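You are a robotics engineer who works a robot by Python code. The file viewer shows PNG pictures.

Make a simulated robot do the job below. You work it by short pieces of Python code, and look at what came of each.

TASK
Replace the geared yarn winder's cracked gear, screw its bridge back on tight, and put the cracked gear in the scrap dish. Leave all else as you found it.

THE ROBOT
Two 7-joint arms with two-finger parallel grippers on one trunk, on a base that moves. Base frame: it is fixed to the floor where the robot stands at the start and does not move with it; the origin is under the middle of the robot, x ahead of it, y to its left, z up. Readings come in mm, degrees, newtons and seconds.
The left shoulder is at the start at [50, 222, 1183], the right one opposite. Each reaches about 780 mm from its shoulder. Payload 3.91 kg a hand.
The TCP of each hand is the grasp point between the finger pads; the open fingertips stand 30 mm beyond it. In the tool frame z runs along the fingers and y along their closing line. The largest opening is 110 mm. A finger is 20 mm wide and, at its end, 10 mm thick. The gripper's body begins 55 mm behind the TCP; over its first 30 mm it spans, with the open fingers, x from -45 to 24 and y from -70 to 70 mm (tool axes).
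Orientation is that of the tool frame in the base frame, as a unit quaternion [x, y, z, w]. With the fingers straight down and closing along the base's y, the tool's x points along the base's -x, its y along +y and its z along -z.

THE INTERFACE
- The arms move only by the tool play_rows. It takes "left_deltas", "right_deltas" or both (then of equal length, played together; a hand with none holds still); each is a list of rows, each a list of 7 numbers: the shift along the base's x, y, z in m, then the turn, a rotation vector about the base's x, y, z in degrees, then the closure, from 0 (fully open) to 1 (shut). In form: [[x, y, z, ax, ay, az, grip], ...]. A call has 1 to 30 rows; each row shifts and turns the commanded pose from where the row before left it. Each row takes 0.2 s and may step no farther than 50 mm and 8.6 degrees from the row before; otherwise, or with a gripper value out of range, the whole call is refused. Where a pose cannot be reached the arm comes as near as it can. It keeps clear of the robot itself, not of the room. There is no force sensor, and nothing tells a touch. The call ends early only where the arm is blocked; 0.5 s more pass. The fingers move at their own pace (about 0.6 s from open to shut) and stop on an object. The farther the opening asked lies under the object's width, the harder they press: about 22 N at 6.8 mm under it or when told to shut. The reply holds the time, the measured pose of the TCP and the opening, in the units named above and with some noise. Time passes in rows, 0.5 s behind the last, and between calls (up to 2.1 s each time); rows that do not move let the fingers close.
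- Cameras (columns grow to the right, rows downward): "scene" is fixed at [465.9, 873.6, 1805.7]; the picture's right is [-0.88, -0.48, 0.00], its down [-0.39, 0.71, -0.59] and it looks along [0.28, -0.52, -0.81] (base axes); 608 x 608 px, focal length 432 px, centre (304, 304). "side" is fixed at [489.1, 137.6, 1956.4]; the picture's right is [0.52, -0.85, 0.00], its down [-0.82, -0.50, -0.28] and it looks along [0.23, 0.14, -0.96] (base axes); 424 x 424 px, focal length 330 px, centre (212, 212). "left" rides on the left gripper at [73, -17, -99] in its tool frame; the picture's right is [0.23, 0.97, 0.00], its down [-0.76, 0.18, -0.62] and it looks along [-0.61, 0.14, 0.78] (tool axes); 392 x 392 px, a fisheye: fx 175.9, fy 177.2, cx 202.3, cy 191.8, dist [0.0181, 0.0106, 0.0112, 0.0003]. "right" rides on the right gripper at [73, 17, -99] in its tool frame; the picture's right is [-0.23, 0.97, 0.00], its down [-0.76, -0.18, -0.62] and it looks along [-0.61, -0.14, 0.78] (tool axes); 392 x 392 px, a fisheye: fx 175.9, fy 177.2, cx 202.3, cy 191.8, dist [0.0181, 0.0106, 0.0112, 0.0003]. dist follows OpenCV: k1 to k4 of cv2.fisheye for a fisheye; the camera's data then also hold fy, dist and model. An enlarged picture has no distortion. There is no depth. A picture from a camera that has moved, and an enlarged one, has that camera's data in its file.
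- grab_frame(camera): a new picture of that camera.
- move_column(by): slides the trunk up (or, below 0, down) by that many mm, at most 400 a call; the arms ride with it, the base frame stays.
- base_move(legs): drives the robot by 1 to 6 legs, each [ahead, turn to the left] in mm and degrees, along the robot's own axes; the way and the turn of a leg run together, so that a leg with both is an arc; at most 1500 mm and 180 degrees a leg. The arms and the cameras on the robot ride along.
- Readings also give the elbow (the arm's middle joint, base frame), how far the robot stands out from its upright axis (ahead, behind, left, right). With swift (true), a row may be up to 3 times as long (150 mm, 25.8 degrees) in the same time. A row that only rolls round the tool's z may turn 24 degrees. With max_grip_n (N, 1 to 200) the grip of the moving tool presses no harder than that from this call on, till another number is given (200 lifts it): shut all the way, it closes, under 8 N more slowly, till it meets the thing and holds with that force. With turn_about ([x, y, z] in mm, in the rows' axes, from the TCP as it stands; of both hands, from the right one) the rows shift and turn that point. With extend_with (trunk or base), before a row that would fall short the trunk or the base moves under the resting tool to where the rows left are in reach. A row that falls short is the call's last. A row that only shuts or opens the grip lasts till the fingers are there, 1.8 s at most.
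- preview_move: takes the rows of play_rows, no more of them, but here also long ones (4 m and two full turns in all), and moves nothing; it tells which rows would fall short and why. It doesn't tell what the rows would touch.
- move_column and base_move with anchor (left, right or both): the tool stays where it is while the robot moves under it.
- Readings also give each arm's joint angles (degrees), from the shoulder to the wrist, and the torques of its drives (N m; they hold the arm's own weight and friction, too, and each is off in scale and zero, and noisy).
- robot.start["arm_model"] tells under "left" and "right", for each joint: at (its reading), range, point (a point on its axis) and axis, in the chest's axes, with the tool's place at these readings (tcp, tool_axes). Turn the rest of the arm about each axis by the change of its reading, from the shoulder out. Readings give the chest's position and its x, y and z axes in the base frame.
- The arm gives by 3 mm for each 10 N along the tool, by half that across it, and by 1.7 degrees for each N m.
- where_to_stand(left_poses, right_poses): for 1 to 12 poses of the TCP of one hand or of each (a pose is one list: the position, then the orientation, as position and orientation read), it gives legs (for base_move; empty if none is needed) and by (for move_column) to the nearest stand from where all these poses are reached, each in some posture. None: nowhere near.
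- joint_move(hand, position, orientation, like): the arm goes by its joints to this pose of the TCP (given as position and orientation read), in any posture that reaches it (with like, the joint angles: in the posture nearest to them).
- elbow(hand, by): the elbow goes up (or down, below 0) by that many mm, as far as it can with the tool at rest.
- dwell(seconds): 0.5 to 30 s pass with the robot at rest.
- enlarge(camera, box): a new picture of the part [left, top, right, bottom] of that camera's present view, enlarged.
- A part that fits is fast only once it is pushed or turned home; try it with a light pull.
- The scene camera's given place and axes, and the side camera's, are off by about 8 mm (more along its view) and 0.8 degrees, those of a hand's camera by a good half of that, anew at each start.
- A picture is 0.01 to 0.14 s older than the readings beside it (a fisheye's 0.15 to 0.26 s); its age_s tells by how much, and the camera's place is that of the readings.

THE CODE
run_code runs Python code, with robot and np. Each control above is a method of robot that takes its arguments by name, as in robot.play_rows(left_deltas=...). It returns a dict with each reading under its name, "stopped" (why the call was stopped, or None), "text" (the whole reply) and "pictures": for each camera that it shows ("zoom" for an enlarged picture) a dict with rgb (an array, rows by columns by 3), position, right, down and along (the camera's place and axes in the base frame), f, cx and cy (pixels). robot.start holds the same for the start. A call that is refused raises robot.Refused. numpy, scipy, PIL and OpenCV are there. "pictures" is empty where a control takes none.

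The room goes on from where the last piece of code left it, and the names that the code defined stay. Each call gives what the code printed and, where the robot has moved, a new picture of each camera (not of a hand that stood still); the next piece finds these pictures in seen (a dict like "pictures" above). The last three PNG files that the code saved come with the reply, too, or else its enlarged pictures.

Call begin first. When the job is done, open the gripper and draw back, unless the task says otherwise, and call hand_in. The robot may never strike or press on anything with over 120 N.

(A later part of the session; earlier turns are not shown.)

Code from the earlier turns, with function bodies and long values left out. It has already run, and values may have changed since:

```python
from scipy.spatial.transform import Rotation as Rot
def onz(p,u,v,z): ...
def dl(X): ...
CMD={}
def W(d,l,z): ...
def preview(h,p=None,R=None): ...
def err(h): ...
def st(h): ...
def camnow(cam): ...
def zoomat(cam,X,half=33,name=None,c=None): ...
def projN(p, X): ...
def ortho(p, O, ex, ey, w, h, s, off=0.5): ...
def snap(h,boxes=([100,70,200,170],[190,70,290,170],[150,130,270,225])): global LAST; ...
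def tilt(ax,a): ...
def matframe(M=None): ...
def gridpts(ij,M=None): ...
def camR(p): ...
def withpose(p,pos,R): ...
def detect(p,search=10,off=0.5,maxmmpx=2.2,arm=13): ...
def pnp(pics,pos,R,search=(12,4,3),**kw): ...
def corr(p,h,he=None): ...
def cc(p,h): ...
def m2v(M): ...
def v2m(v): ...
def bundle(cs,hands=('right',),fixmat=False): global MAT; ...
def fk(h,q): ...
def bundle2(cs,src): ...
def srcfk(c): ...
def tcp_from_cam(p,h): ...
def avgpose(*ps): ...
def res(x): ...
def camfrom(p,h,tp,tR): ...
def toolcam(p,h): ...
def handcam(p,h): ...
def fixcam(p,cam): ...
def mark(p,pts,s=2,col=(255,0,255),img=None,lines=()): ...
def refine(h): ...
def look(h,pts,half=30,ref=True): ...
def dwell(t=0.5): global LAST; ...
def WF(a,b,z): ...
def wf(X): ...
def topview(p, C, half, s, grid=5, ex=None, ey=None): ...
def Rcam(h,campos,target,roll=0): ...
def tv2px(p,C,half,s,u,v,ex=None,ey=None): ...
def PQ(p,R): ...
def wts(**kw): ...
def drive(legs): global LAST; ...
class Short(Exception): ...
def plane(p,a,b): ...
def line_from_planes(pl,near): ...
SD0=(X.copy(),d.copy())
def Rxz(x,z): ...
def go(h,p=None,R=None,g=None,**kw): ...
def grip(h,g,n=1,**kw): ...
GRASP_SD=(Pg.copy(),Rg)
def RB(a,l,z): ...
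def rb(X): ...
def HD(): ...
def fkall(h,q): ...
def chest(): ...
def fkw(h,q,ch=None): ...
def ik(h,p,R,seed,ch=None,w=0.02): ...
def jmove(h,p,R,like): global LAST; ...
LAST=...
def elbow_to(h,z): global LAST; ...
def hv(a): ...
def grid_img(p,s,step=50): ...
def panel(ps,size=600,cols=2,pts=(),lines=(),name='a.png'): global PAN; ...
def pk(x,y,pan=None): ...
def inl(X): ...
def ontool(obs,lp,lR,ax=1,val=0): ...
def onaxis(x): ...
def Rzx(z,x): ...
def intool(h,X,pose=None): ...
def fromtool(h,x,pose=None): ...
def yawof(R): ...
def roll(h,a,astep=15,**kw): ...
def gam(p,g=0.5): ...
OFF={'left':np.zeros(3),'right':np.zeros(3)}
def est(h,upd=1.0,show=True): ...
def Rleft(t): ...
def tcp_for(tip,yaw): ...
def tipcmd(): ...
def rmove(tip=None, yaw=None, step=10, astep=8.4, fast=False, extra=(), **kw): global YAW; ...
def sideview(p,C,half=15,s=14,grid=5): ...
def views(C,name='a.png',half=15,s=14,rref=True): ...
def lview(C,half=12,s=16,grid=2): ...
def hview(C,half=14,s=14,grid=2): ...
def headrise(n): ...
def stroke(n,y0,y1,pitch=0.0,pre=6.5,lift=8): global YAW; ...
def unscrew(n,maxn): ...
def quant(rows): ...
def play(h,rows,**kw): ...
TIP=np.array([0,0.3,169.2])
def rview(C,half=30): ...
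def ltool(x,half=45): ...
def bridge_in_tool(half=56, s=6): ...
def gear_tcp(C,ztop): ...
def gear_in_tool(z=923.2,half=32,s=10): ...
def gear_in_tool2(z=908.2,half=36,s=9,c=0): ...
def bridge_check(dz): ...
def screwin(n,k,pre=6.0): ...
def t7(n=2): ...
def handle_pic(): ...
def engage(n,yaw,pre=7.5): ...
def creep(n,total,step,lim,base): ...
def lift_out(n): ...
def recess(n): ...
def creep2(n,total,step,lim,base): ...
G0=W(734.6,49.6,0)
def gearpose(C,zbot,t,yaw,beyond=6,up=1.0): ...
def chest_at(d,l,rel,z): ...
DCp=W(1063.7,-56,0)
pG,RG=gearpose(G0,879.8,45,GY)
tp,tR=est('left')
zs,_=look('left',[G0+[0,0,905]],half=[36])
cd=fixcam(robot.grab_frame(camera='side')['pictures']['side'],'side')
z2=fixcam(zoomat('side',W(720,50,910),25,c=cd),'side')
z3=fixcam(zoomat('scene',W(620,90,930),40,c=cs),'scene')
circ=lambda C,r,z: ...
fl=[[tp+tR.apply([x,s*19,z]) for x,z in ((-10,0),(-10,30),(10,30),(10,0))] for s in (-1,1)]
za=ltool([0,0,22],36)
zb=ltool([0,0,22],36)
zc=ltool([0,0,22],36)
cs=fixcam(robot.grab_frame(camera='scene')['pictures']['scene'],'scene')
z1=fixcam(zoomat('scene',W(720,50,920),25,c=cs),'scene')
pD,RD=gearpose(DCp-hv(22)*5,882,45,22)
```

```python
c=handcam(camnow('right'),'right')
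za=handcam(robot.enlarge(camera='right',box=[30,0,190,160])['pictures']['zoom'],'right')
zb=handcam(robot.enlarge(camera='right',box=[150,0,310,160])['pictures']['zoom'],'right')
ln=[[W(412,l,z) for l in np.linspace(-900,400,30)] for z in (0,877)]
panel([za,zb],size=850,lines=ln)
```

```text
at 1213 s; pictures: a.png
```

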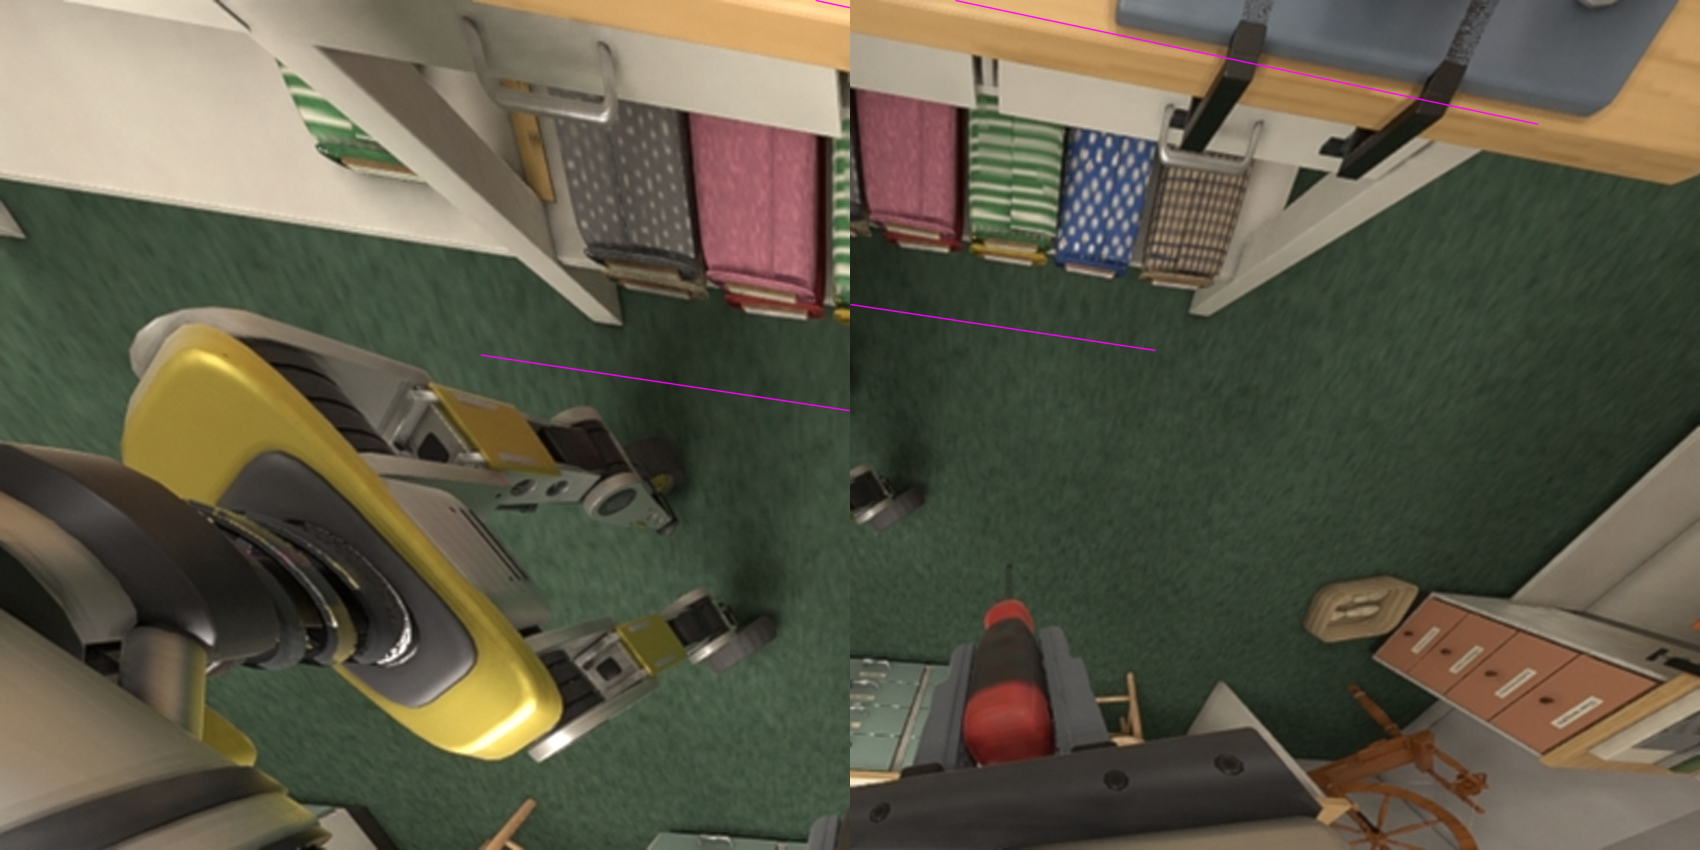

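```python
s=za['rgb'].shape[0]/850
for nm,(u,v) in dict(legfoot1=(621,325),legfoot2=(592,322),legL=(24,237)).items(): print(nm,dl(onz(za,u*s,v*s,0)))
print('legR',dl(onz(zb,(1192-850)*s,314*s,0)),dl(onz(zb,(1210-850)*s,317*s,0)))
for z in (760,790,820): print('handle',z,dl(onz(za,495*s,105*s,z)),dl(onz(za,610*s,118*s,z)),'root',dl(onz(za,468*s,22*s,z)),dl(onz(za,603*s,45*s,z)))
# knee by triangulation w/ side camera
cd=fixcam(robot.grab_frame(camera='side')['pictures']['side'],'side')
cs=fixcam(robot.grab_frame(camera='scene')['pictures']['scene'],'scene')
z4=fixcam(zoomat('side',W(250,-20,400),50,c=cd),'side'); z3=fixcam(zoomat('scene',W(230,30,500),110,c=cs),'scene')
for z in (300,350,400,450): print('knee',z,rb(onz(za,600*s,412*s,z)),dl(onz(za,600*s,412*s,z)),'r',rb(onz(za,700*s,592*s,z)))
for z in (750,800,850,900): print('hip',z,rb(onz(za,220*s,308*s,z)),dl(onz(za,220*s,308*s,z)),'r',rb(onz(za,535*s,760*s,z)))
panel([z3,z4],size=800)
```

```text
legfoot1 [483.26  90.89  -0.  ]
legfoot2 [481.16 149.59   0.  ]
legL [ 475.26 1201.78    0.  ]
legR [ 491.41 -976.19    0.  ] [  491.17 -1029.54     0.  ]
handle 760 [ 405.97 -155.48  760.  ] [ 409.59 -242.75  760.  ] root [ 436.65 -150.61  760.  ] [ 438.1  -246.05  760.  ]
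handle 790 [ 394.23 -171.1   790.  ] [ 397.67 -254.16  790.  ] root [ 423.43 -166.47  790.  ] [ 424.81 -257.3   790.  ]
handle 820 [ 382.49 -186.72  820.  ] [ 385.76 -265.57  820.  ] root [ 410.21 -182.32  820.  ] [ 411.51 -268.56  820.  ]
knee 300 [ 45.04 222.18 300.  ] [311.57  31.26 300.  ] r [ 25.44 -59.71 300.  ]
knee 350 [ 61.42 203.86 350.  ] [304.68   7.67 350.  ] r [ 42.73 -65.   350.  ]
knee 400 [ 77.8  185.54 400.  ] [297.79 -15.93 400.  ] r [ 60.01 -70.3  400.  ]
knee 450 [ 94.18 167.21 450.  ] [290.9  -39.52 450.  ] r [ 77.3 -75.6 450. ]
hip 750 [-73.31 260.36 750.  ] [281.42 151.86 750.  ] r [-205.93 -162.98  750.  ]
hip 800 [-35.91 225.97 800.  ] [272.01 101.93 800.  ] r [-158.04 -163.88  800.  ]
hip 850 [  1.5  191.58 850.  ] [262.6   51.99 850.  ] r [-110.14 -164.78  850.  ]
hip 900 [ 38.9  157.19 900.  ] [253.19   2.06 900.  ] r [ -62.25 -165.68  900.  ]
at 1213 s; pictures: a.png
```

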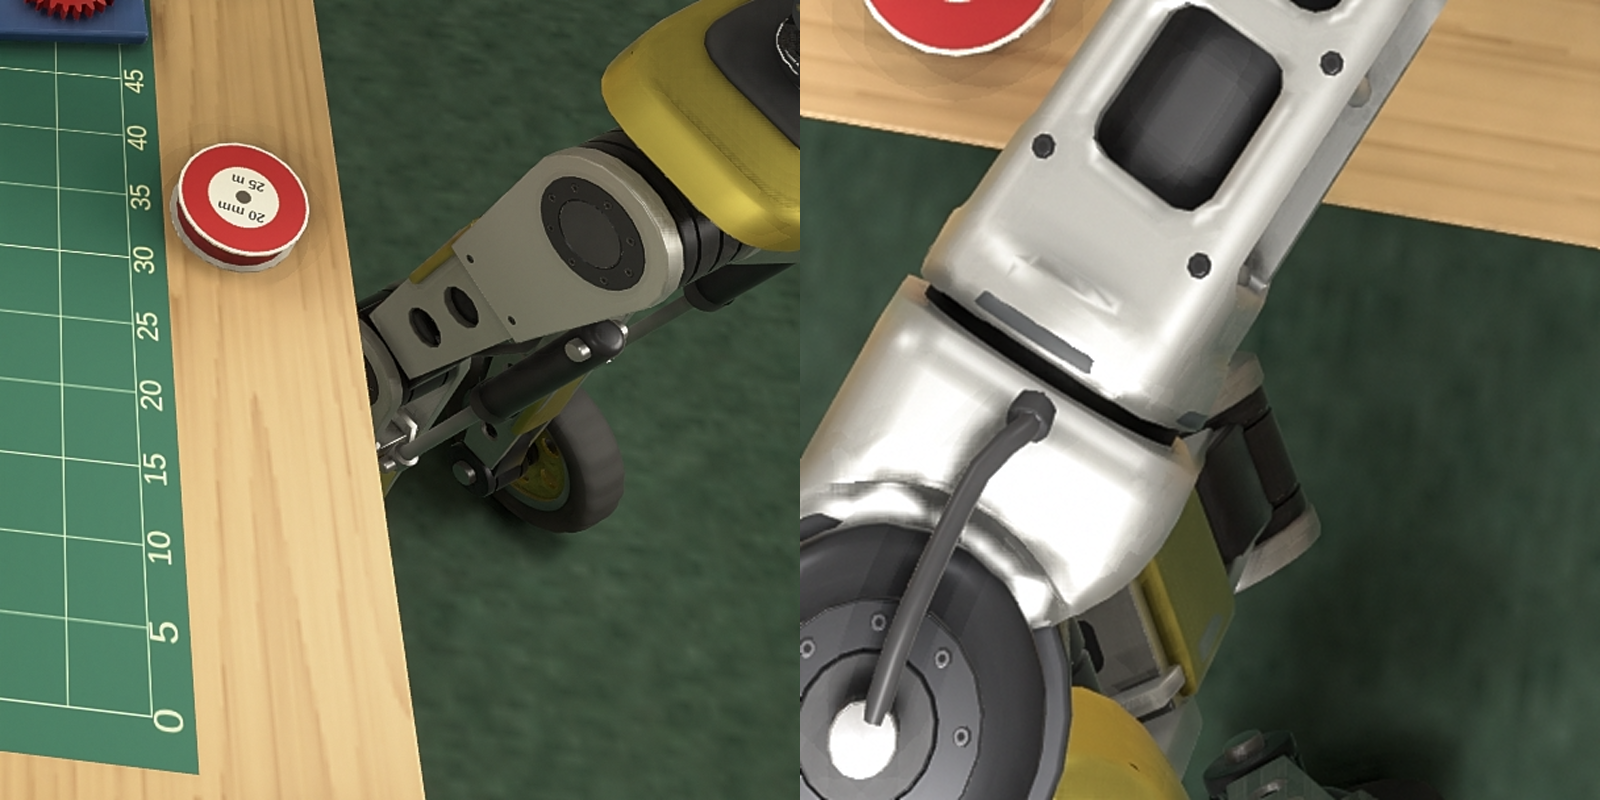

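```python
r=drive([[100,0]])
YAW=yawof(CMD['right'][1])
st('left'); print(dl(np.array(LAST['left_elbow'])))
ch=chest(); q=np.array(LAST['left_joint angles'])
def gp(d,l,z,yaw):
    _,R=gearpose(G0,879.8,45,yaw); return W(d,l,z),R
for wp in [(700,-430,1135,-35),(820,-260,1135,-5),(900,-80,1135,20)]:
    p,R=gp(*wp); q,e=ik('left',p,R,q,ch); print(wp,np.round(q),round(e,1),np.round(dl(fkw('left',q,ch)[2][3])))
for dz in (0,-50,-100):
    ch2=(ch[0]+np.array([0,0,dz]),ch[1])
    for up in (60,0):
        qq,e=ik('left',pD+[0,0,up],RD,q,ch2); print(dz,up,np.round(qq),round(e,1),np.round(dl(fkw('left',qq,ch2)[2][3])))
```

```text
stopped None [194.9, -68.4, -35.9] [ 152.55 -134.43 1244.1 ] -58.02990089847994
left pos [ 712.2 -329.9 1135.3] dl [ 536.76 -572.67 1135.3 ] err [0. 0. 0.] [0. 0. 0.] open 20.8 q [83.4, 37.8, -76.3, 99.0, 59.8, -63.3, 38.3] tq [18.66, 0.56, 5.37, 0.83, -0.23, 0.86, 0.03]
[ 641.85 -179.08 1218.5 ]
(700, -430, 1135, -35) [ 81.  67. -74. 111.  57. -67.  49.] 0.0 [ 665.  -34. 1228.]
(820, -260, 1135, -5) [ 81.  90. -75. 112.  55. -69.  59.] 0.0 [ 632.   80. 1245.]
(900, -80, 1135, 20) [ 80. 106. -78. 102.  55. -66.  60.] 0.0 [ 582.  147. 1258.]
0 60 [ 62.  79. -84.  46.  70. -32.  44.] 0.0 [ 650.   32. 1208.]
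0 0 [ 51.  70. -79.  34.  75. -25.  40.] 0.0 [ 651.    3. 1171.]
-50 60 [ 70.  83. -83.  51.  68. -39.  42.] 0.0 [ 646.   47. 1175.]
-50 0 [ 60.  77. -84.  44.  71. -30.  44.] 0.0 [ 651.   28. 1153.]
-100 60 [ 76.  85. -80.  53.  66. -47.  38.] 0.0 [ 643.   55. 1135.]
-100 0 [ 68.  82. -84.  50.  68. -38.  42.] 0.0 [ 647.   45. 1122.]
at 1216 s; pictures: scene, right, left, side
```

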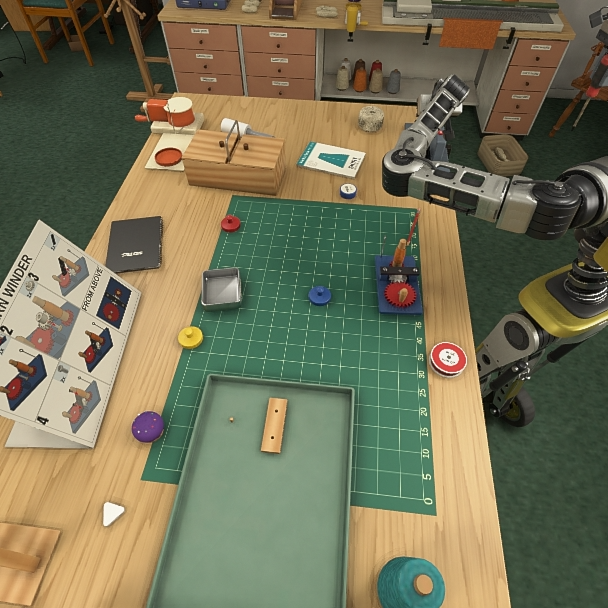

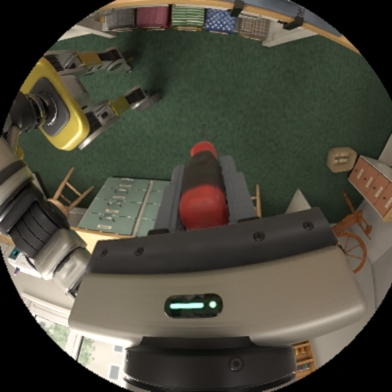

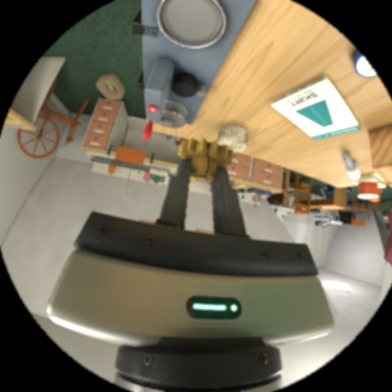

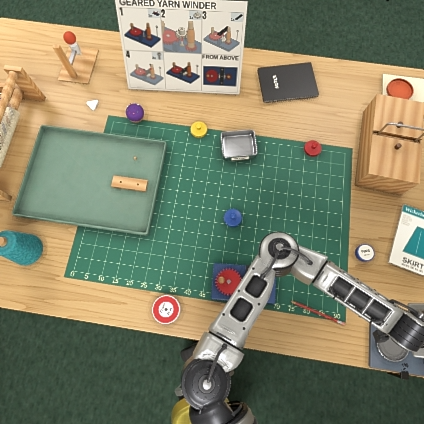

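```python
def simpath(h,wps,ch=None,n=4,show=True):
    q=np.array(LAST[h+'_joint angles']); p0,Ra=CMD[h][0],CMD[h][1]
    for p,R in wps:
        rv=(R*Ra.inv()).as_rotvec()
        for k in range(1,n+1):
            q,e=ik(h,p0+(p-p0)*k/n,Rot.from_rotvec(rv*k/n)*Ra,q,ch)
        pts=fkw(h,q,ch)[2]
        if show: print(np.round(dl(p)),np.round(q),round(e,1),'elb',np.round(dl(pts[3])),'wr',np.round(dl(pts[5])),'cam',np.round(dl(p+R.apply([82,-17 if h=='left' else 17,-103]))))
        p0,Ra=p,R
    return q
wps=[gp(720,-530,1135,-35),gp(880,-380,1110,-12),gp(970,-250,1040,5),gp(1020,-150,990,15),(pD+[0,0,52],RD),(pD,RD)]
simpath('left',wps)
print()
simpath('left',wps,(ch[0]+np.array([0,0,-40]),ch[1]))
cs=fixcam(robot.grab_frame(camera='scene')['pictures']['scene'],'scene')
cd=fixcam(robot.grab_frame(camera='side')['pictures']['side'],'side')
panel([cs,cd],size=900,lines=[[w[0]+w[1].apply([0,0,40]) for w in wps],[np.array([*(w[0]+w[1].apply([0,0,40]))[:2],880]) for w in wps]])
```

```text
[ 720. -530. 1135.] [ 84.  48. -75.  87.  55. -65.  44.] 0.0 elb [ 658. -132. 1224.] wr [ 647. -417. 1269.] cam [ 634. -430. 1150.]
[ 880. -380. 1110.] [ 79.  66. -75.  82.  54. -61.  46.] 0.0 elb [ 665.  -36. 1223.] wr [ 769. -305. 1244.] cam [ 762. -321. 1125.]
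[ 970. -250. 1040.] [ 71.  74. -78.  71.  53. -49.  52.] 0.0 elb [ 658.    8. 1214.] wr [ 842. -211. 1174.] cam [ 840. -228. 1055.]
[1020. -150.  990.] [ 64.  76. -80.  56.  59. -38.  51.] 0.0 elb [ 654.   17. 1205.] wr [ 887. -134. 1124.] cam [ 888. -151. 1005.]
[1043.  -56.  973.] [ 58.  78. -81.  45.  70. -31.  44.] 0.0 elb [ 650.   30. 1202.] wr [ 909.  -56. 1108.] cam [913. -73. 988.]
[1043.  -56.  921.] [ 52.  70. -81.  34.  77. -24.  40.] 0.0 elb [ 652.    2. 1172.] wr [ 909.  -56. 1056.] cam [913. -73. 936.]

[ 720. -530. 1135.] [ 88.  47. -74.  86.  59. -69.  41.] 0.0 elb [ 657. -137. 1200.] wr [ 647. -417. 1269.] cam [ 634. -430. 1150.]
[ 880. -380. 1110.] [ 84.  66. -74.  81.  57. -65.  43.] 0.0 elb [ 666.  -40. 1194.] wr [ 769. -305. 1244.] cam [ 762. -321. 1125.]
[ 970. -250. 1040.] [ 76.  76. -77.  72.  55. -54.  48.] 0.0 elb [ 658.   12. 1184.] wr [ 842. -211. 1174.] cam [ 840. -228. 1055.]
[1020. -150.  990.] [ 69.  78. -80.  59.  59. -44.  48.] 0.0 elb [ 653.   27. 1178.] wr [ 887. -134. 1124.] cam [ 888. -151. 1005.]
[1043.  -56.  973.] [ 65.  81. -81.  49.  68. -37.  43.] 0.0 elb [ 647.   43. 1178.] wr [ 909.  -56. 1108.] cam [913. -73. 988.]
[1043.  -56.  921.] [ 58.  76. -84.  43.  72. -29.  44.] 0.0 elb [ 651.   24. 1158.] wr [ 909.  -56. 1056.] cam [913. -73. 936.]
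at 1216 s; pictures: a.png
```

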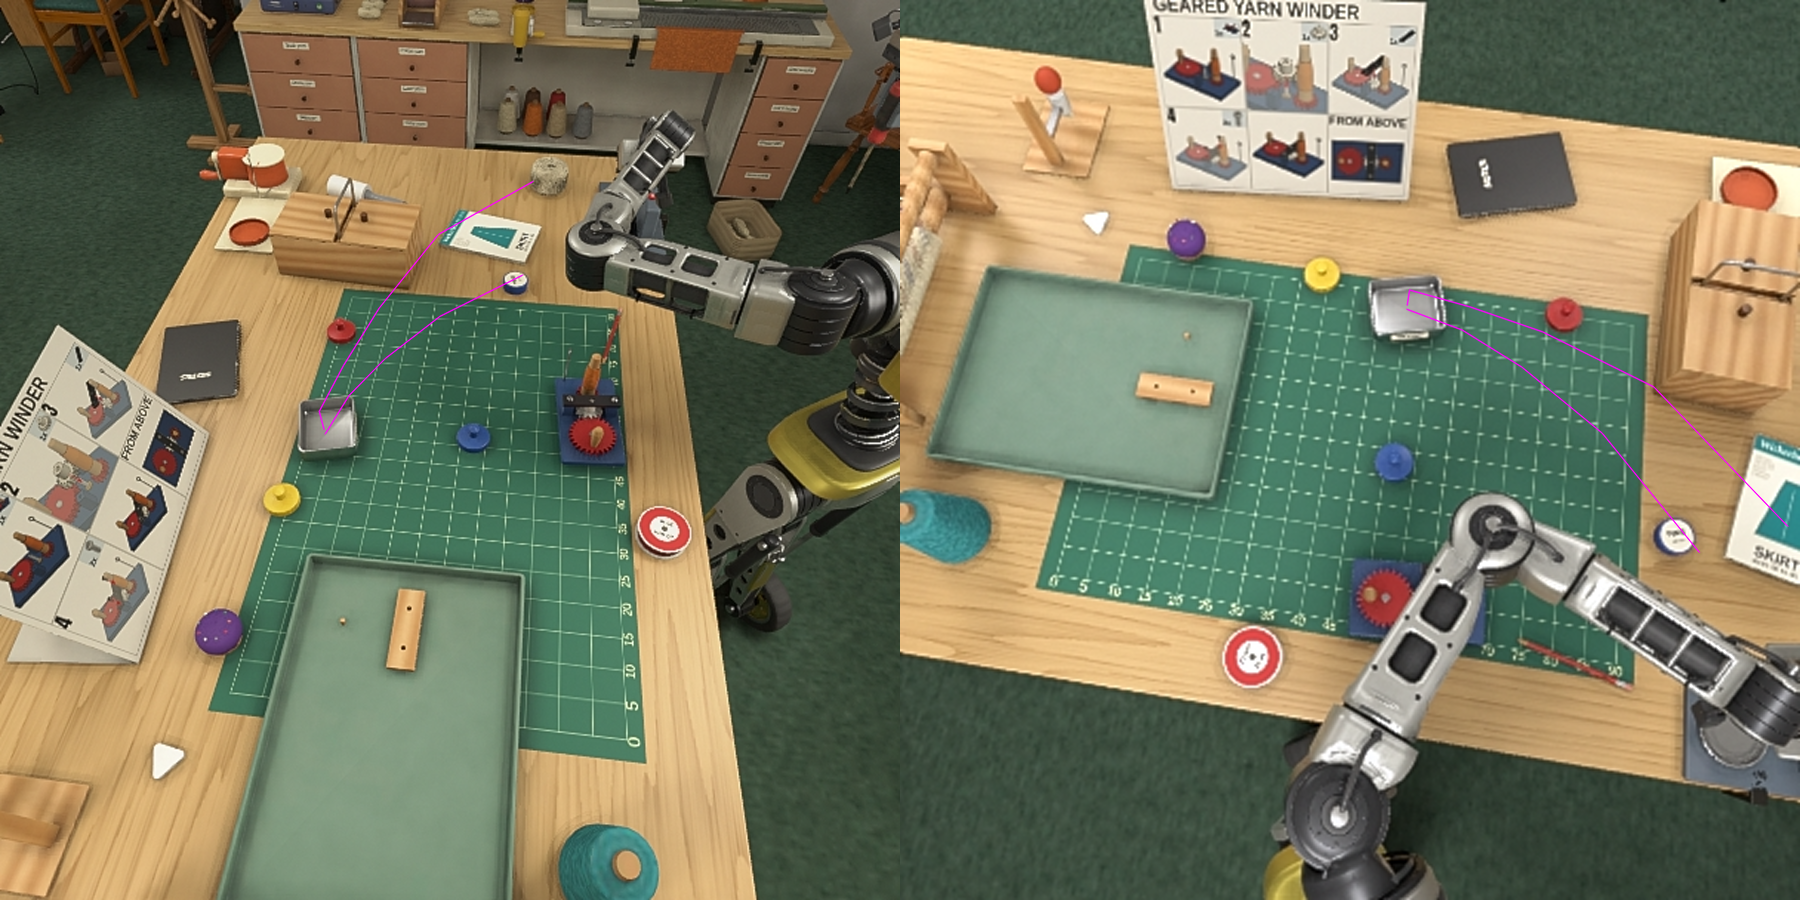

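```python
for p,R in wps[:4]:
    go('left',p,R,step=30,astep=6)
    st('left'); print('   elb',dl(np.array(LAST['left_elbow'])),LAST['chest position'][2])
print(preview('left',pD+[0,0,52],RD))
```

```text
left pos [ 865.3 -221.6 1138. ] dl [ 719.28 -529.61 1138.  ] err [-0.8  0.1  3. ] [-0.02 -0.15  0.05] open 20.8 q [83.1, 47.2, -74.3, 86.2, 55.3, -65.5, 42.8] tq [18.55, 0.7, 4.95, 1.05, -0.31, 0.92, 0.07]
   elb [ 654.39 -134.43 1222.3 ] 1243.1
left pos [ 959.   -21.9 1112.2] dl [ 880.97 -379.55 1112.2 ] err [0.7 0.8 2.2] [ 0.14 -0.33 -0.04] open 20.8 q [75.9, 65.5, -69.5, 81.6, 52.8, -62.0, 44.6] tq [16.16, 2.31, 5.07, 0.98, -0.27, 0.69, 0.01]
   elb [ 665.05  -37.03 1215.2 ] 1243.1
left pos [ 995.   131.4 1040.5] dl [ 971.77 -250.9  1040.5 ] err [ 2.  -0.2  0.5] [-0.27  0.01 -0.3 ] open 20.8 q [64.2, 73.4, -67.7, 69.9, 51.9, -50.9, 49.0] tq [13.69, 5.33, 4.71, 1.04, -0.3, 0.59, 0.06]
   elb [ 656.75    8.61 1199.4 ] 1239.6
left pos [1002.7  243.2  992.3] dl [1020.79 -150.13  992.3 ] err [0.8 0.2 2.3] [ 0.08 -0.33 -0.21] open 20.8 q [56.4, 74.9, -67.9, 55.5, 56.0, -40.4, 48.4] tq [10.8, 7.55, 3.99, 0.35, -0.27, 0.59, 0.09]
   elb [ 649.65   19.34 1194.5 ] 1239.6
every row is in reach
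at 1224 s; pictures: scene, left, side
```

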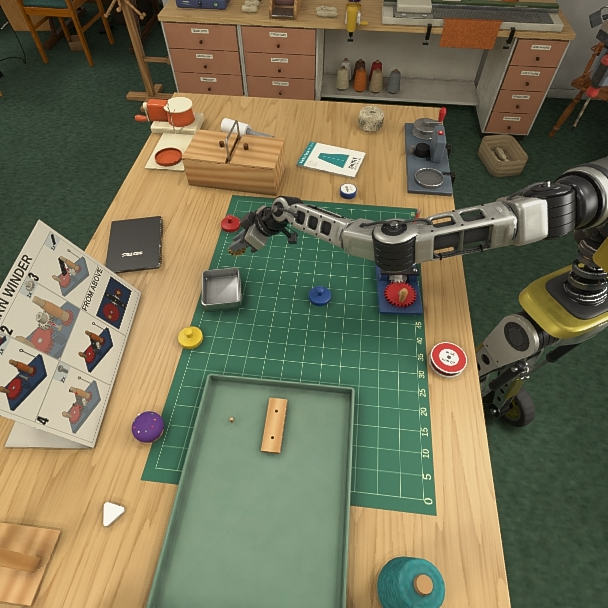

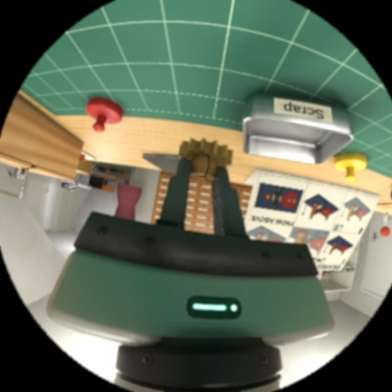

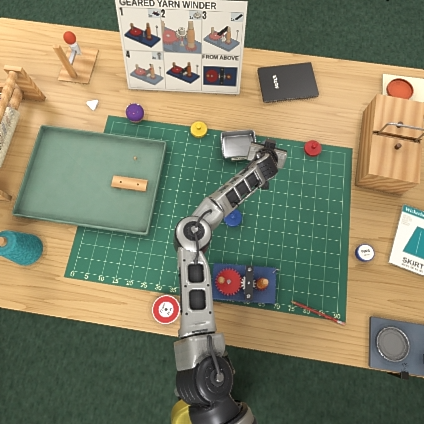

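```python
est('left')
go('left',pD+[0,0,58],RD,step=25,astep=6)
st('left'); print('   elb',dl(np.array(LAST['left_elbow'])),LAST['chest position'][2])
tp,tR=est('left',upd=0)
print(preview('left',pD-OFF['left'],RD))
zs,_=look('left',[DCp+[0,0,905]],half=[75],ref=False)
cs=fixcam(robot.grab_frame(camera='scene')['pictures']['scene'],'scene')
cd=fixcam(robot.grab_frame(camera='side')['pictures']['side'],'side')
z1=fixcam(zoomat('scene',DCp+[0,0,920],40,c=cs),'scene'); z2=fixcam(zoomat('side',DCp+[0,0,920],30,c=cd),'side')
rim=[W(1095,10,913),W(1123,-100,913),W(1033,-122,913),W(1004,-12,913),W(1095,10,913)]
GC=DCp-hv(22)*5
panel([zs[0],z1,z2],size=650,cols=3,lines=[rim,circ(GC,24,882+58+10),circ(GC,24,882)])
```

```text
est left n 8 off [0.08 0.06 2.28] rot [ 0.02 -0.13 -0.24] reading off [0.4 0.3 2.3]
left pos [989.4 338.8 979.1] dl [1044.27  -56.51  979.1 ] err [ 1.  -0.1  2.1] [-0.08 -0.07 -0.23] open 20.8 q [50.7, 77.6, -67.0, 45.3, 66.0, -34.3, 41.7] tq [10.21, 8.68, 3.17, -0.4, -0.21, 0.69, 0.01]
   elb [ 645.35   33.27 1192.6 ] 1239.6
est left n 1 off [ 1.06 -1.02  2.41] rot [-0.01 -0.09 -0.21] reading off [ 1.5 -0.4  2. ]
every row is in reach
at 1227 s; pictures: scene, left, side, a.png
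```

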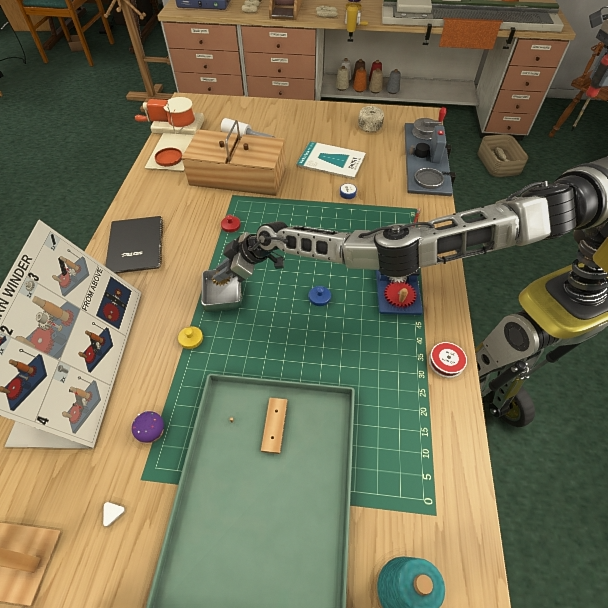

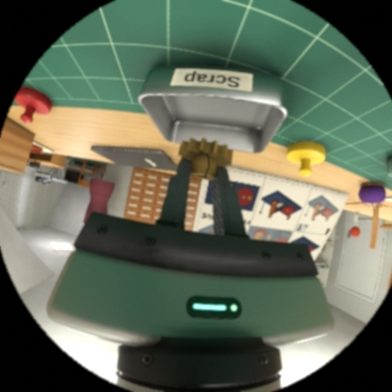

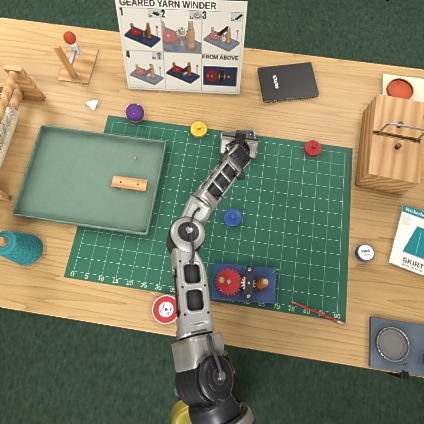

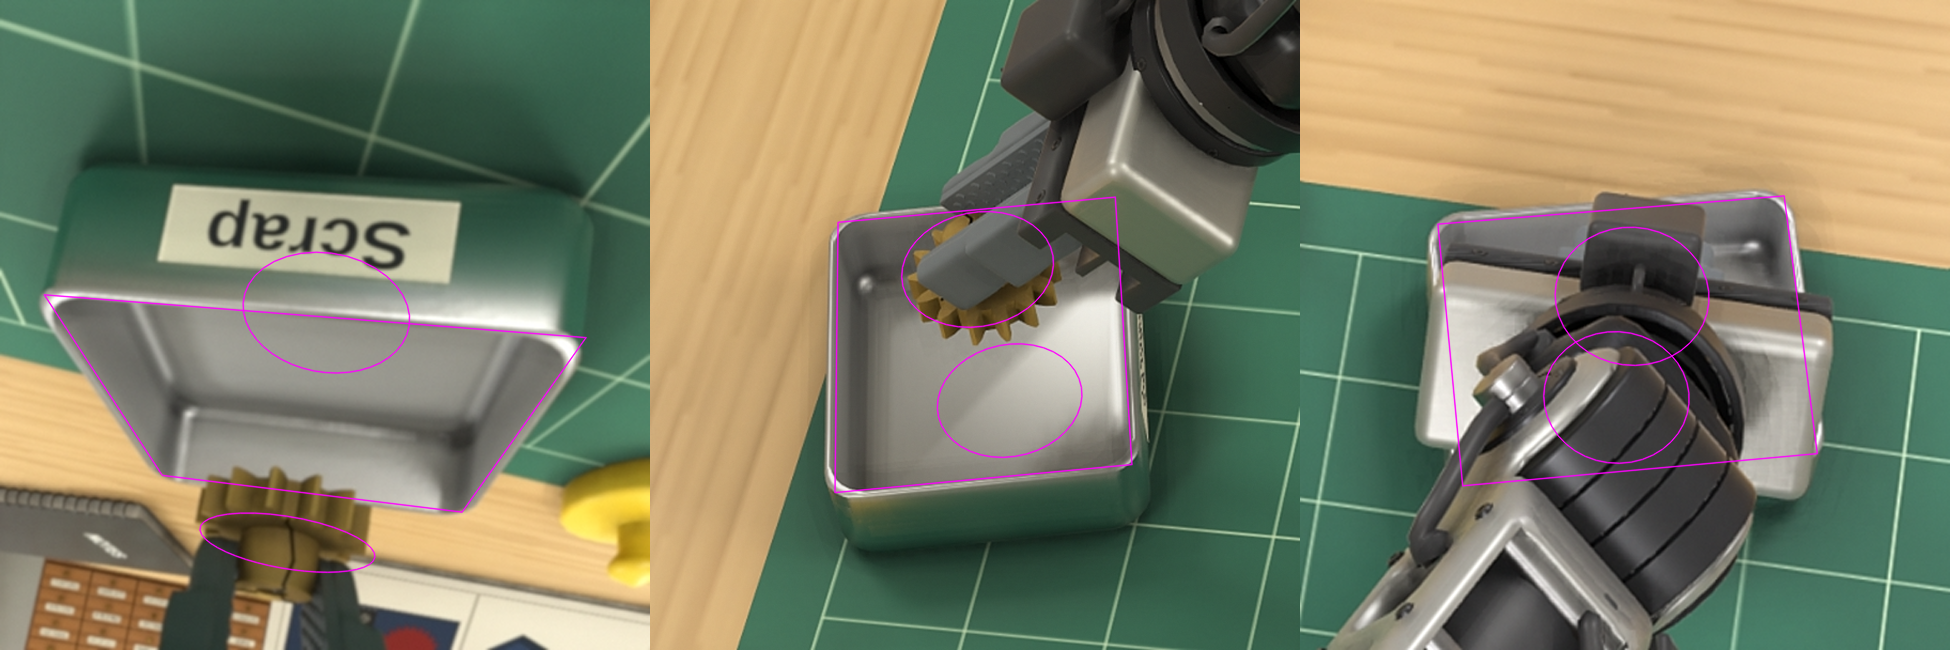

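```python
OFF['left']=np.array([1.0,-0.4,2.0])
go('left',pD+[0,0,20],RD,step=13)
dwell(0.5); st('left')
go('left',pD+[0,0,3],RD,step=6)
dwell(0.6); st('left'); print('   elb',dl(np.array(LAST['left_elbow'])),LAST['chest position'][2], dl(pD))
za=ltool([0,0,15],55)
cs=fixcam(robot.grab_frame(camera='scene')['pictures']['scene'],'scene')
z1=fixcam(zoomat('scene',DCp+[0,0,905],32,c=cs),'scene')
panel([za,z1],size=800,cols=2,lines=[rim,circ(GC,24,882+10),circ(GC,24,882)])
```

```text
left pos [988.9 338.  941.5] dl [1043.51  -57.06  941.5 ] err [ 1.4 -1.4  2.2] [-0.08 -0.07 -0.23] open 20.8 q [47.4, 72.9, -67.2, 38.7, 67.9, -29.4, 40.3] tq [10.39, 10.22, 2.96, -0.34, -0.14, 0.76, 0.06]
left pos [987.3 338.5 926.1] dl [1042.21  -56.    926.1 ] err [-0.2 -0.9  3.8] [ 0.09 -0.14 -0.3 ] open 20.8 q [46.0, 70.5, -66.9, 35.4, 69.1, -27.4, 39.0] tq [10.53, 10.02, 2.73, -0.53, -0.1, 0.81, 0.05]
   elb [ 650.     11.66 1165.8 ] 1239.6 [1043.49  -56.    921.28]
at 1230 s; pictures: scene, left, side, a.png
```

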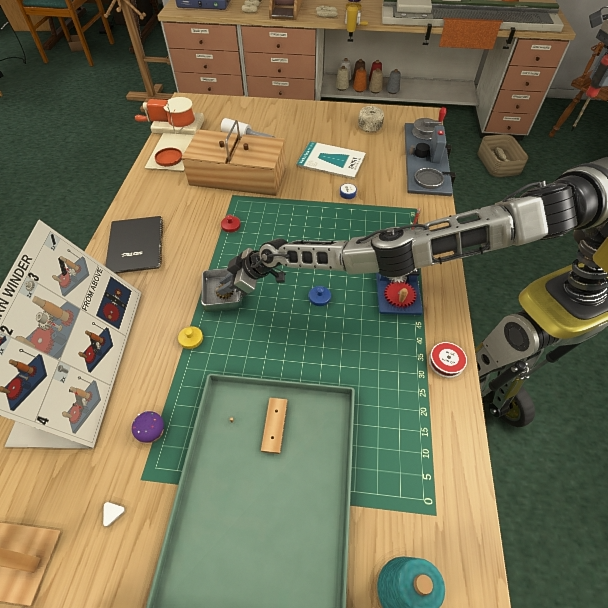

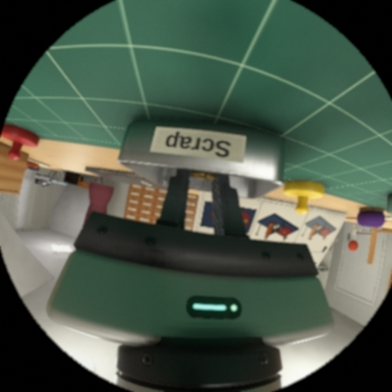

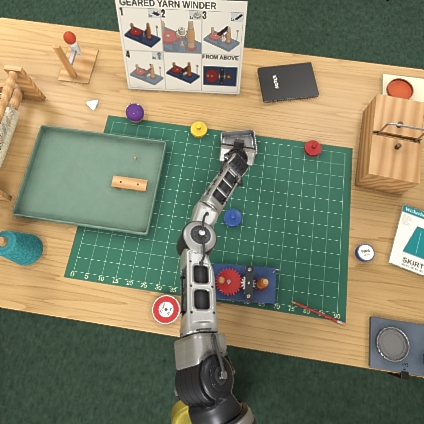

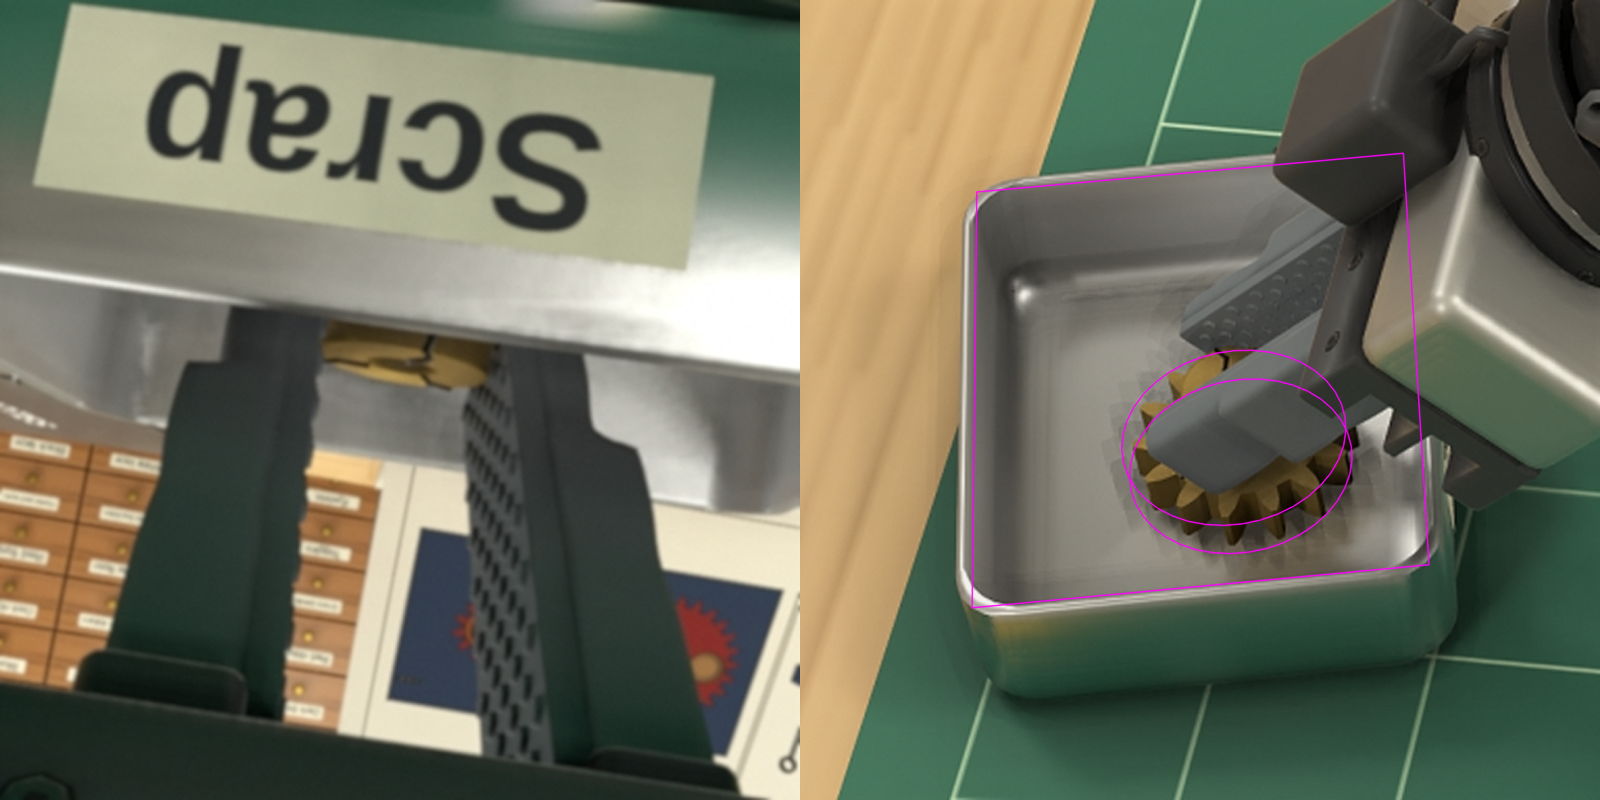

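```python
go('left',pD+[0,0,0.5],RD,step=2)
dwell(0.5); st('left')
grip('left',1-36/110,1); dwell(0.5); st('left')
go('left',pD+[0,0,25]-hv(22)*5,RD,step=10)
go('left',pD+[0,0,62]-hv(22)*10,RD,step=20)
dwell(0.6); st('left')
zs,_=look('left',[DCp+[0,0,900]],half=[65],ref=False)
go('left',*wps[3],step=25,astep=6)
dwell(0.5)
cs=fixcam(robot.grab_frame(camera='scene')['pictures']['scene'],'scene')
z1=fixcam(zoomat('scene',DCp+[0,0,905],32,c=cs),'scene')
panel([zs[0],z1],size=800,cols=2,lines=[rim])
```

```text
left pos [988.1 338.5 924.1] dl [1042.95  -56.3   924.1 ] err [ 0.6 -0.9  4.3] [-0.   -0.16 -0.09] open 20.8 q [45.9, 70.1, -66.8, 34.6, 69.4, -27.1, 38.6] tq [8.42, 8.76, 2.25, -0.3, 0.04, 0.23, 0.09]
left pos [988.6 339.  922.2] dl [1043.61  -56.02  922.2 ] err [ 1.1 -0.4  2.4] [-0.   -0.16 -0.09] open 35.8 q [45.8, 70.0, -66.8, 34.6, 69.3, -26.9, 38.8] tq [10.25, 9.73, 2.63, -0.5, -0.13, 0.77, 0.05]
left pos [978.1 337.  985. ] dl [1033.12  -53.94  985.  ] err [-0.1  1.4  3.7] [ 0.01 -0.2  -0.07] open 35.8 q [47.4, 81.3, -65.5, 51.9, 63.3, -34.9, 47.2] tq [8.39, 9.38, 3.75, -0.38, -0.18, 0.72, 0.01]
at 1236 s; pictures: scene, left, side, a.png
```

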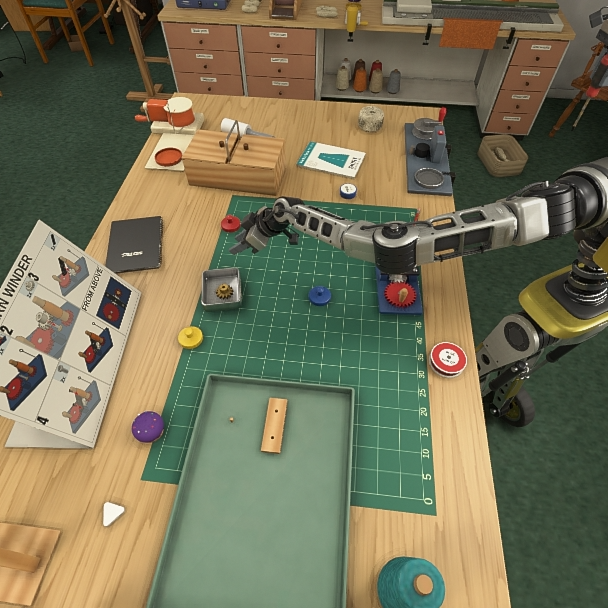

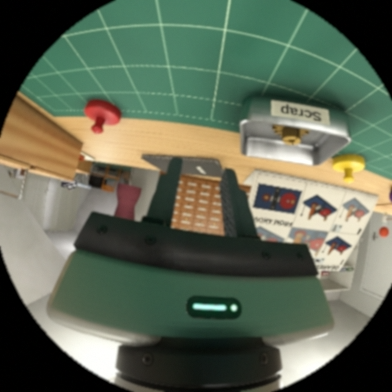

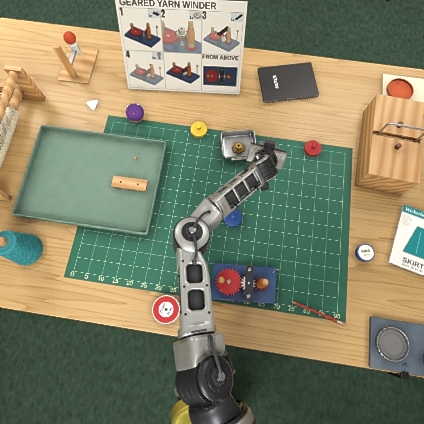

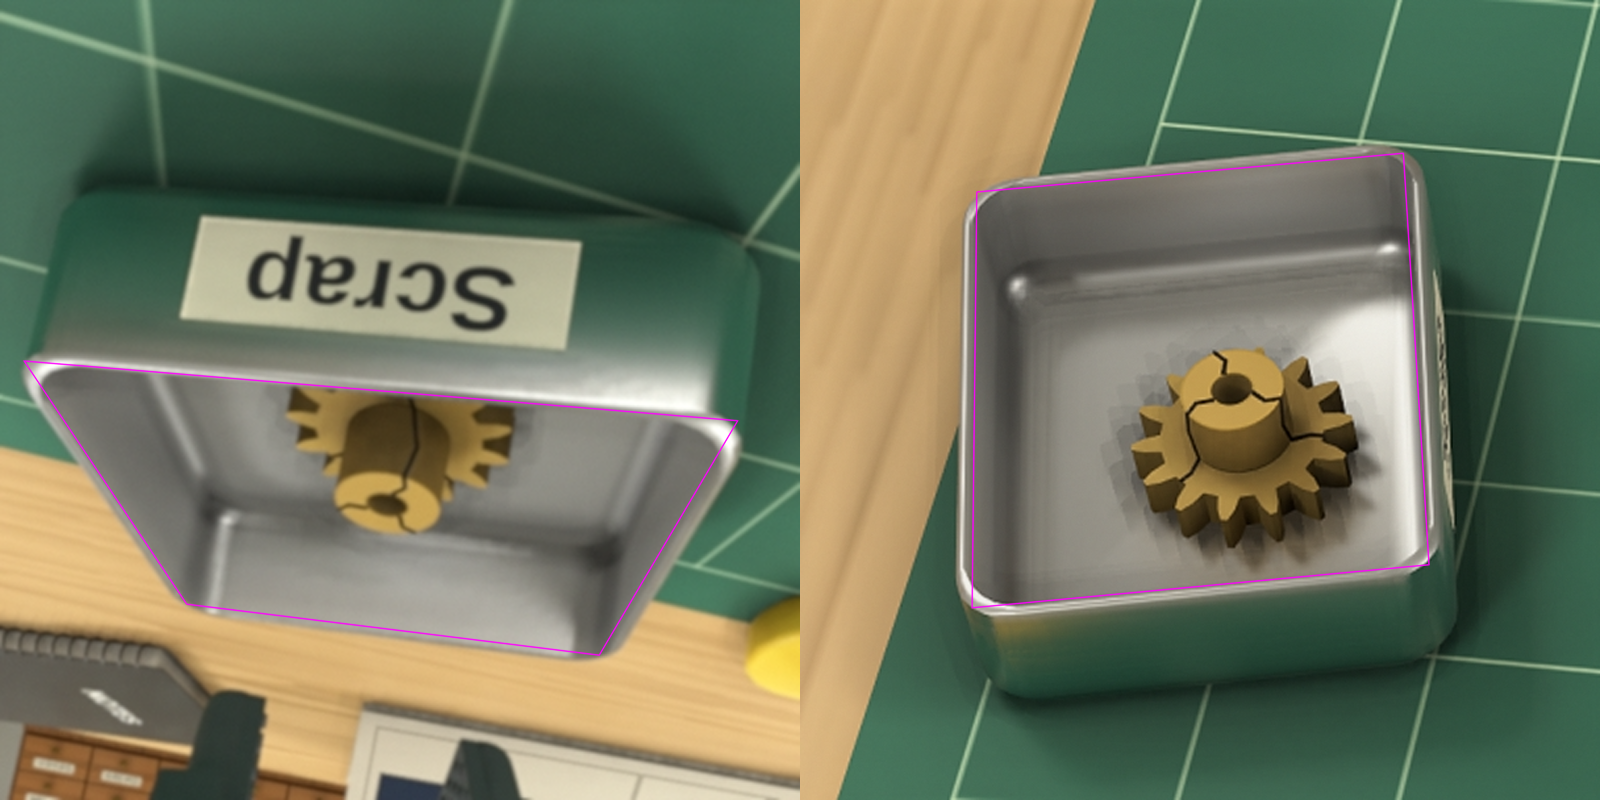

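```python
OFF['left']=np.zeros(3)
for p,R in [wps[2],wps[1],gp(700,-470,1160,-40)]:
    go('left',p,R,g=1-46/110,step=35,astep=6)
st('left'); print(rb(CMD['left'][0]))
Pg,Rg=GRASP_SD; print(dl(Pg),Rg.as_matrix(), SD0, dl(SD0[0]))
print('driver in tool',Rg.inv().apply(SD0[0]-Pg),Rg.inv().apply(SD0[1]))
cone=W(588,564,0)
for (d,l,rel) in [(150,150,-10),(150,200,-15),(150,250,-15),(150,300,-20),(150,200,-30),(150,300,-35),(150,200,0),(150,300,0)]:
    ch=chest_at(d,l,rel,1240)
    q,e=ik('left',Pg,Rg,[80,45,-80,80,80,-90,-30],ch); pts=fkw('left',q,ch)[2]
    seg=[pts[3]+(pts[5]-pts[3])*k/20 for k in range(21)]
    dd=min(np.linalg.norm(s-(cone+[0,0,1040])) for s in seg)
    print((d,l,rel),np.round(q),round(e,1),'elb',np.round(dl(pts[3])),'wr',np.round(dl(pts[5])),'cone',round(dd))
print('cam',dl(Pg+Rg.apply([82,-17,-103])))
```

```text
left pos [ 823.9 -174.1 1161.5] dl [ 698.69 -470.06 1161.5 ] err [-1.2 -0.5  1.5] [ 0.29 -0.27  0.13] open 45.7 q [76.2, 57.2, -61.2, 101.8, 58.5, -72.2, 37.8] tq [15.65, 1.91, 5.31, 0.95, -0.18, 0.87, 0.0]
[ 574.4   286.08 1160.  ]
[738.07 456.84 921.02] [[-0.53  0.85  0.05]
 [ 0.84  0.53 -0.07]
 [-0.09 -0.   -1.  ]] (array([505.16, 712.86, 898.62]), array([-0.53,  0.84, -0.09])) [735.42 471.72 898.62]
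driver in tool [17. -0. 21.] [ 1. -0.  0.]
(150, 150, -10) [ 69.  51. -78.  59.  86. -76. -63.] 0.0 elb [ 460.  539. 1169.] wr [ 735.  473. 1110.] cone 116
(150, 200, -15) [ 68.  56. -79.  69.  86. -75. -54.] 0.0 elb [ 476.  584. 1174.] wr [ 735.  473. 1110.] cone 109
(150, 250, -15) [ 68.  51. -80.  71.  83. -76. -47.] 0.0 elb [ 490.  614. 1169.] wr [ 735.  473. 1110.] cone 104
(150, 300, -20) [ 68.  55. -81.  77.  83. -75. -39.] 0.0 elb [ 513.  647. 1171.] wr [ 735.  473. 1110.] cone 107
(150, 200, -30) [ 66.  82. -87.  83.  94. -65. -51.] 0.0 elb [ 494.  592. 1216.] wr [ 735.  473. 1110.] cone 130
(150, 300, -35) [ 66.  80. -87.  90.  89. -65. -35.] 0.0 elb [ 533.  653. 1212.] wr [ 735.  473. 1110.] cone 129
(150, 200, 0) [ 73.  27. -80.  45.  82. -78. -64.] 0.0 elb [ 459.  538. 1162.] wr [ 735.  473. 1110.] cone 113
(150, 300, 0) [ 73.  17. -81.  45.  80. -78. -53.] 0.0 elb [ 475.  589. 1159.] wr [ 735.  473. 1110.] cone 101
cam [ 705.42  543.11 1016.49]
at 1241 s; pictures: scene, left, side
```

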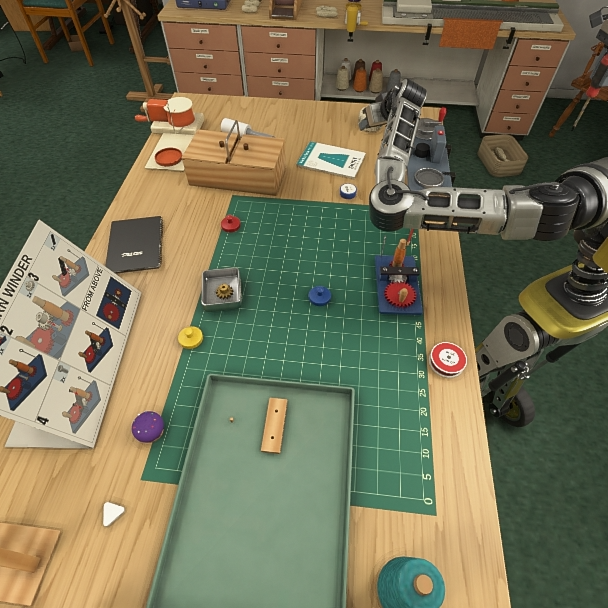

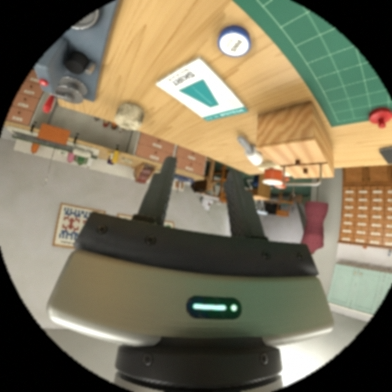

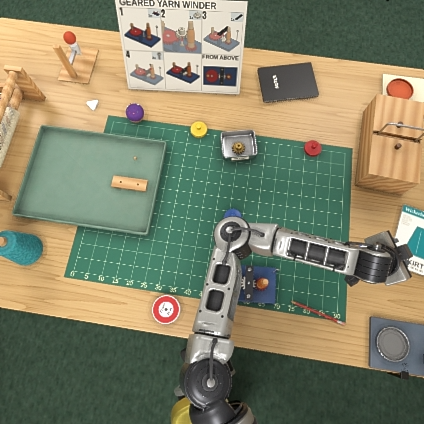

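```python
go('left',RB(470,170,1180),gp(0,0,0,HD()-20)[1],step=35,astep=6)
st('left'); print(LAST['stands out'])
r=drive([[-250,0],[0,110],[205,0],[0,-67]])
OFF['left']=np.zeros(3); OFF['right']=np.zeros(3); YAW=yawof(CMD['right'][1])
st('left'); st('right'); print(YAW,HD(),TIP)
```

```text
left pos [ 670.4 -205.3 1182.2] dl [ 544.68 -441.49 1182.2 ] err [-2.   0.8  2.2] [ 0.05 -0.3   0.01] open 45.7 q [79.4, 56.2, -60.2, 126.0, 64.4, -79.4, 46.3] tq [12.92, 1.71, 4.63, 0.05, -0.31, 0.8, 0.02]
[505.0, 293.0, 527.0, 518.0]
stopped None [45.5, 276.3, 6.9] [ 147.68  240.6  1237.2 ] -14.934680058252148
left pos [ 490.5  504.3 1181.5] dl [ 643.7   283.83 1181.5 ] err [0. 0. 0.] [0. 0. 0.] open 45.7 q [79.2, 56.4, -60.1, 125.9, 64.4, -79.3, 46.2] tq [13.81, 0.91, 4.4, -0.02, -0.31, 0.71, 0.05]
right pos [ 439.2   75.8 1279.8] dl [ 435.61  -94.25 1279.8 ] err [0. 0. 0.] [0. 0. 0.] open 29.1 q [130.7, 54.7, -95.7, 104.1, -59.5, 110.4, -22.9] tq [8.91, -3.17, 5.71, -1.21, 0.05, 0.04, 0.2]
-96.3236445349315 7.048260987439292 [  0.    0.3 169.2]
at 1254 s; pictures: scene, right, left, side
```

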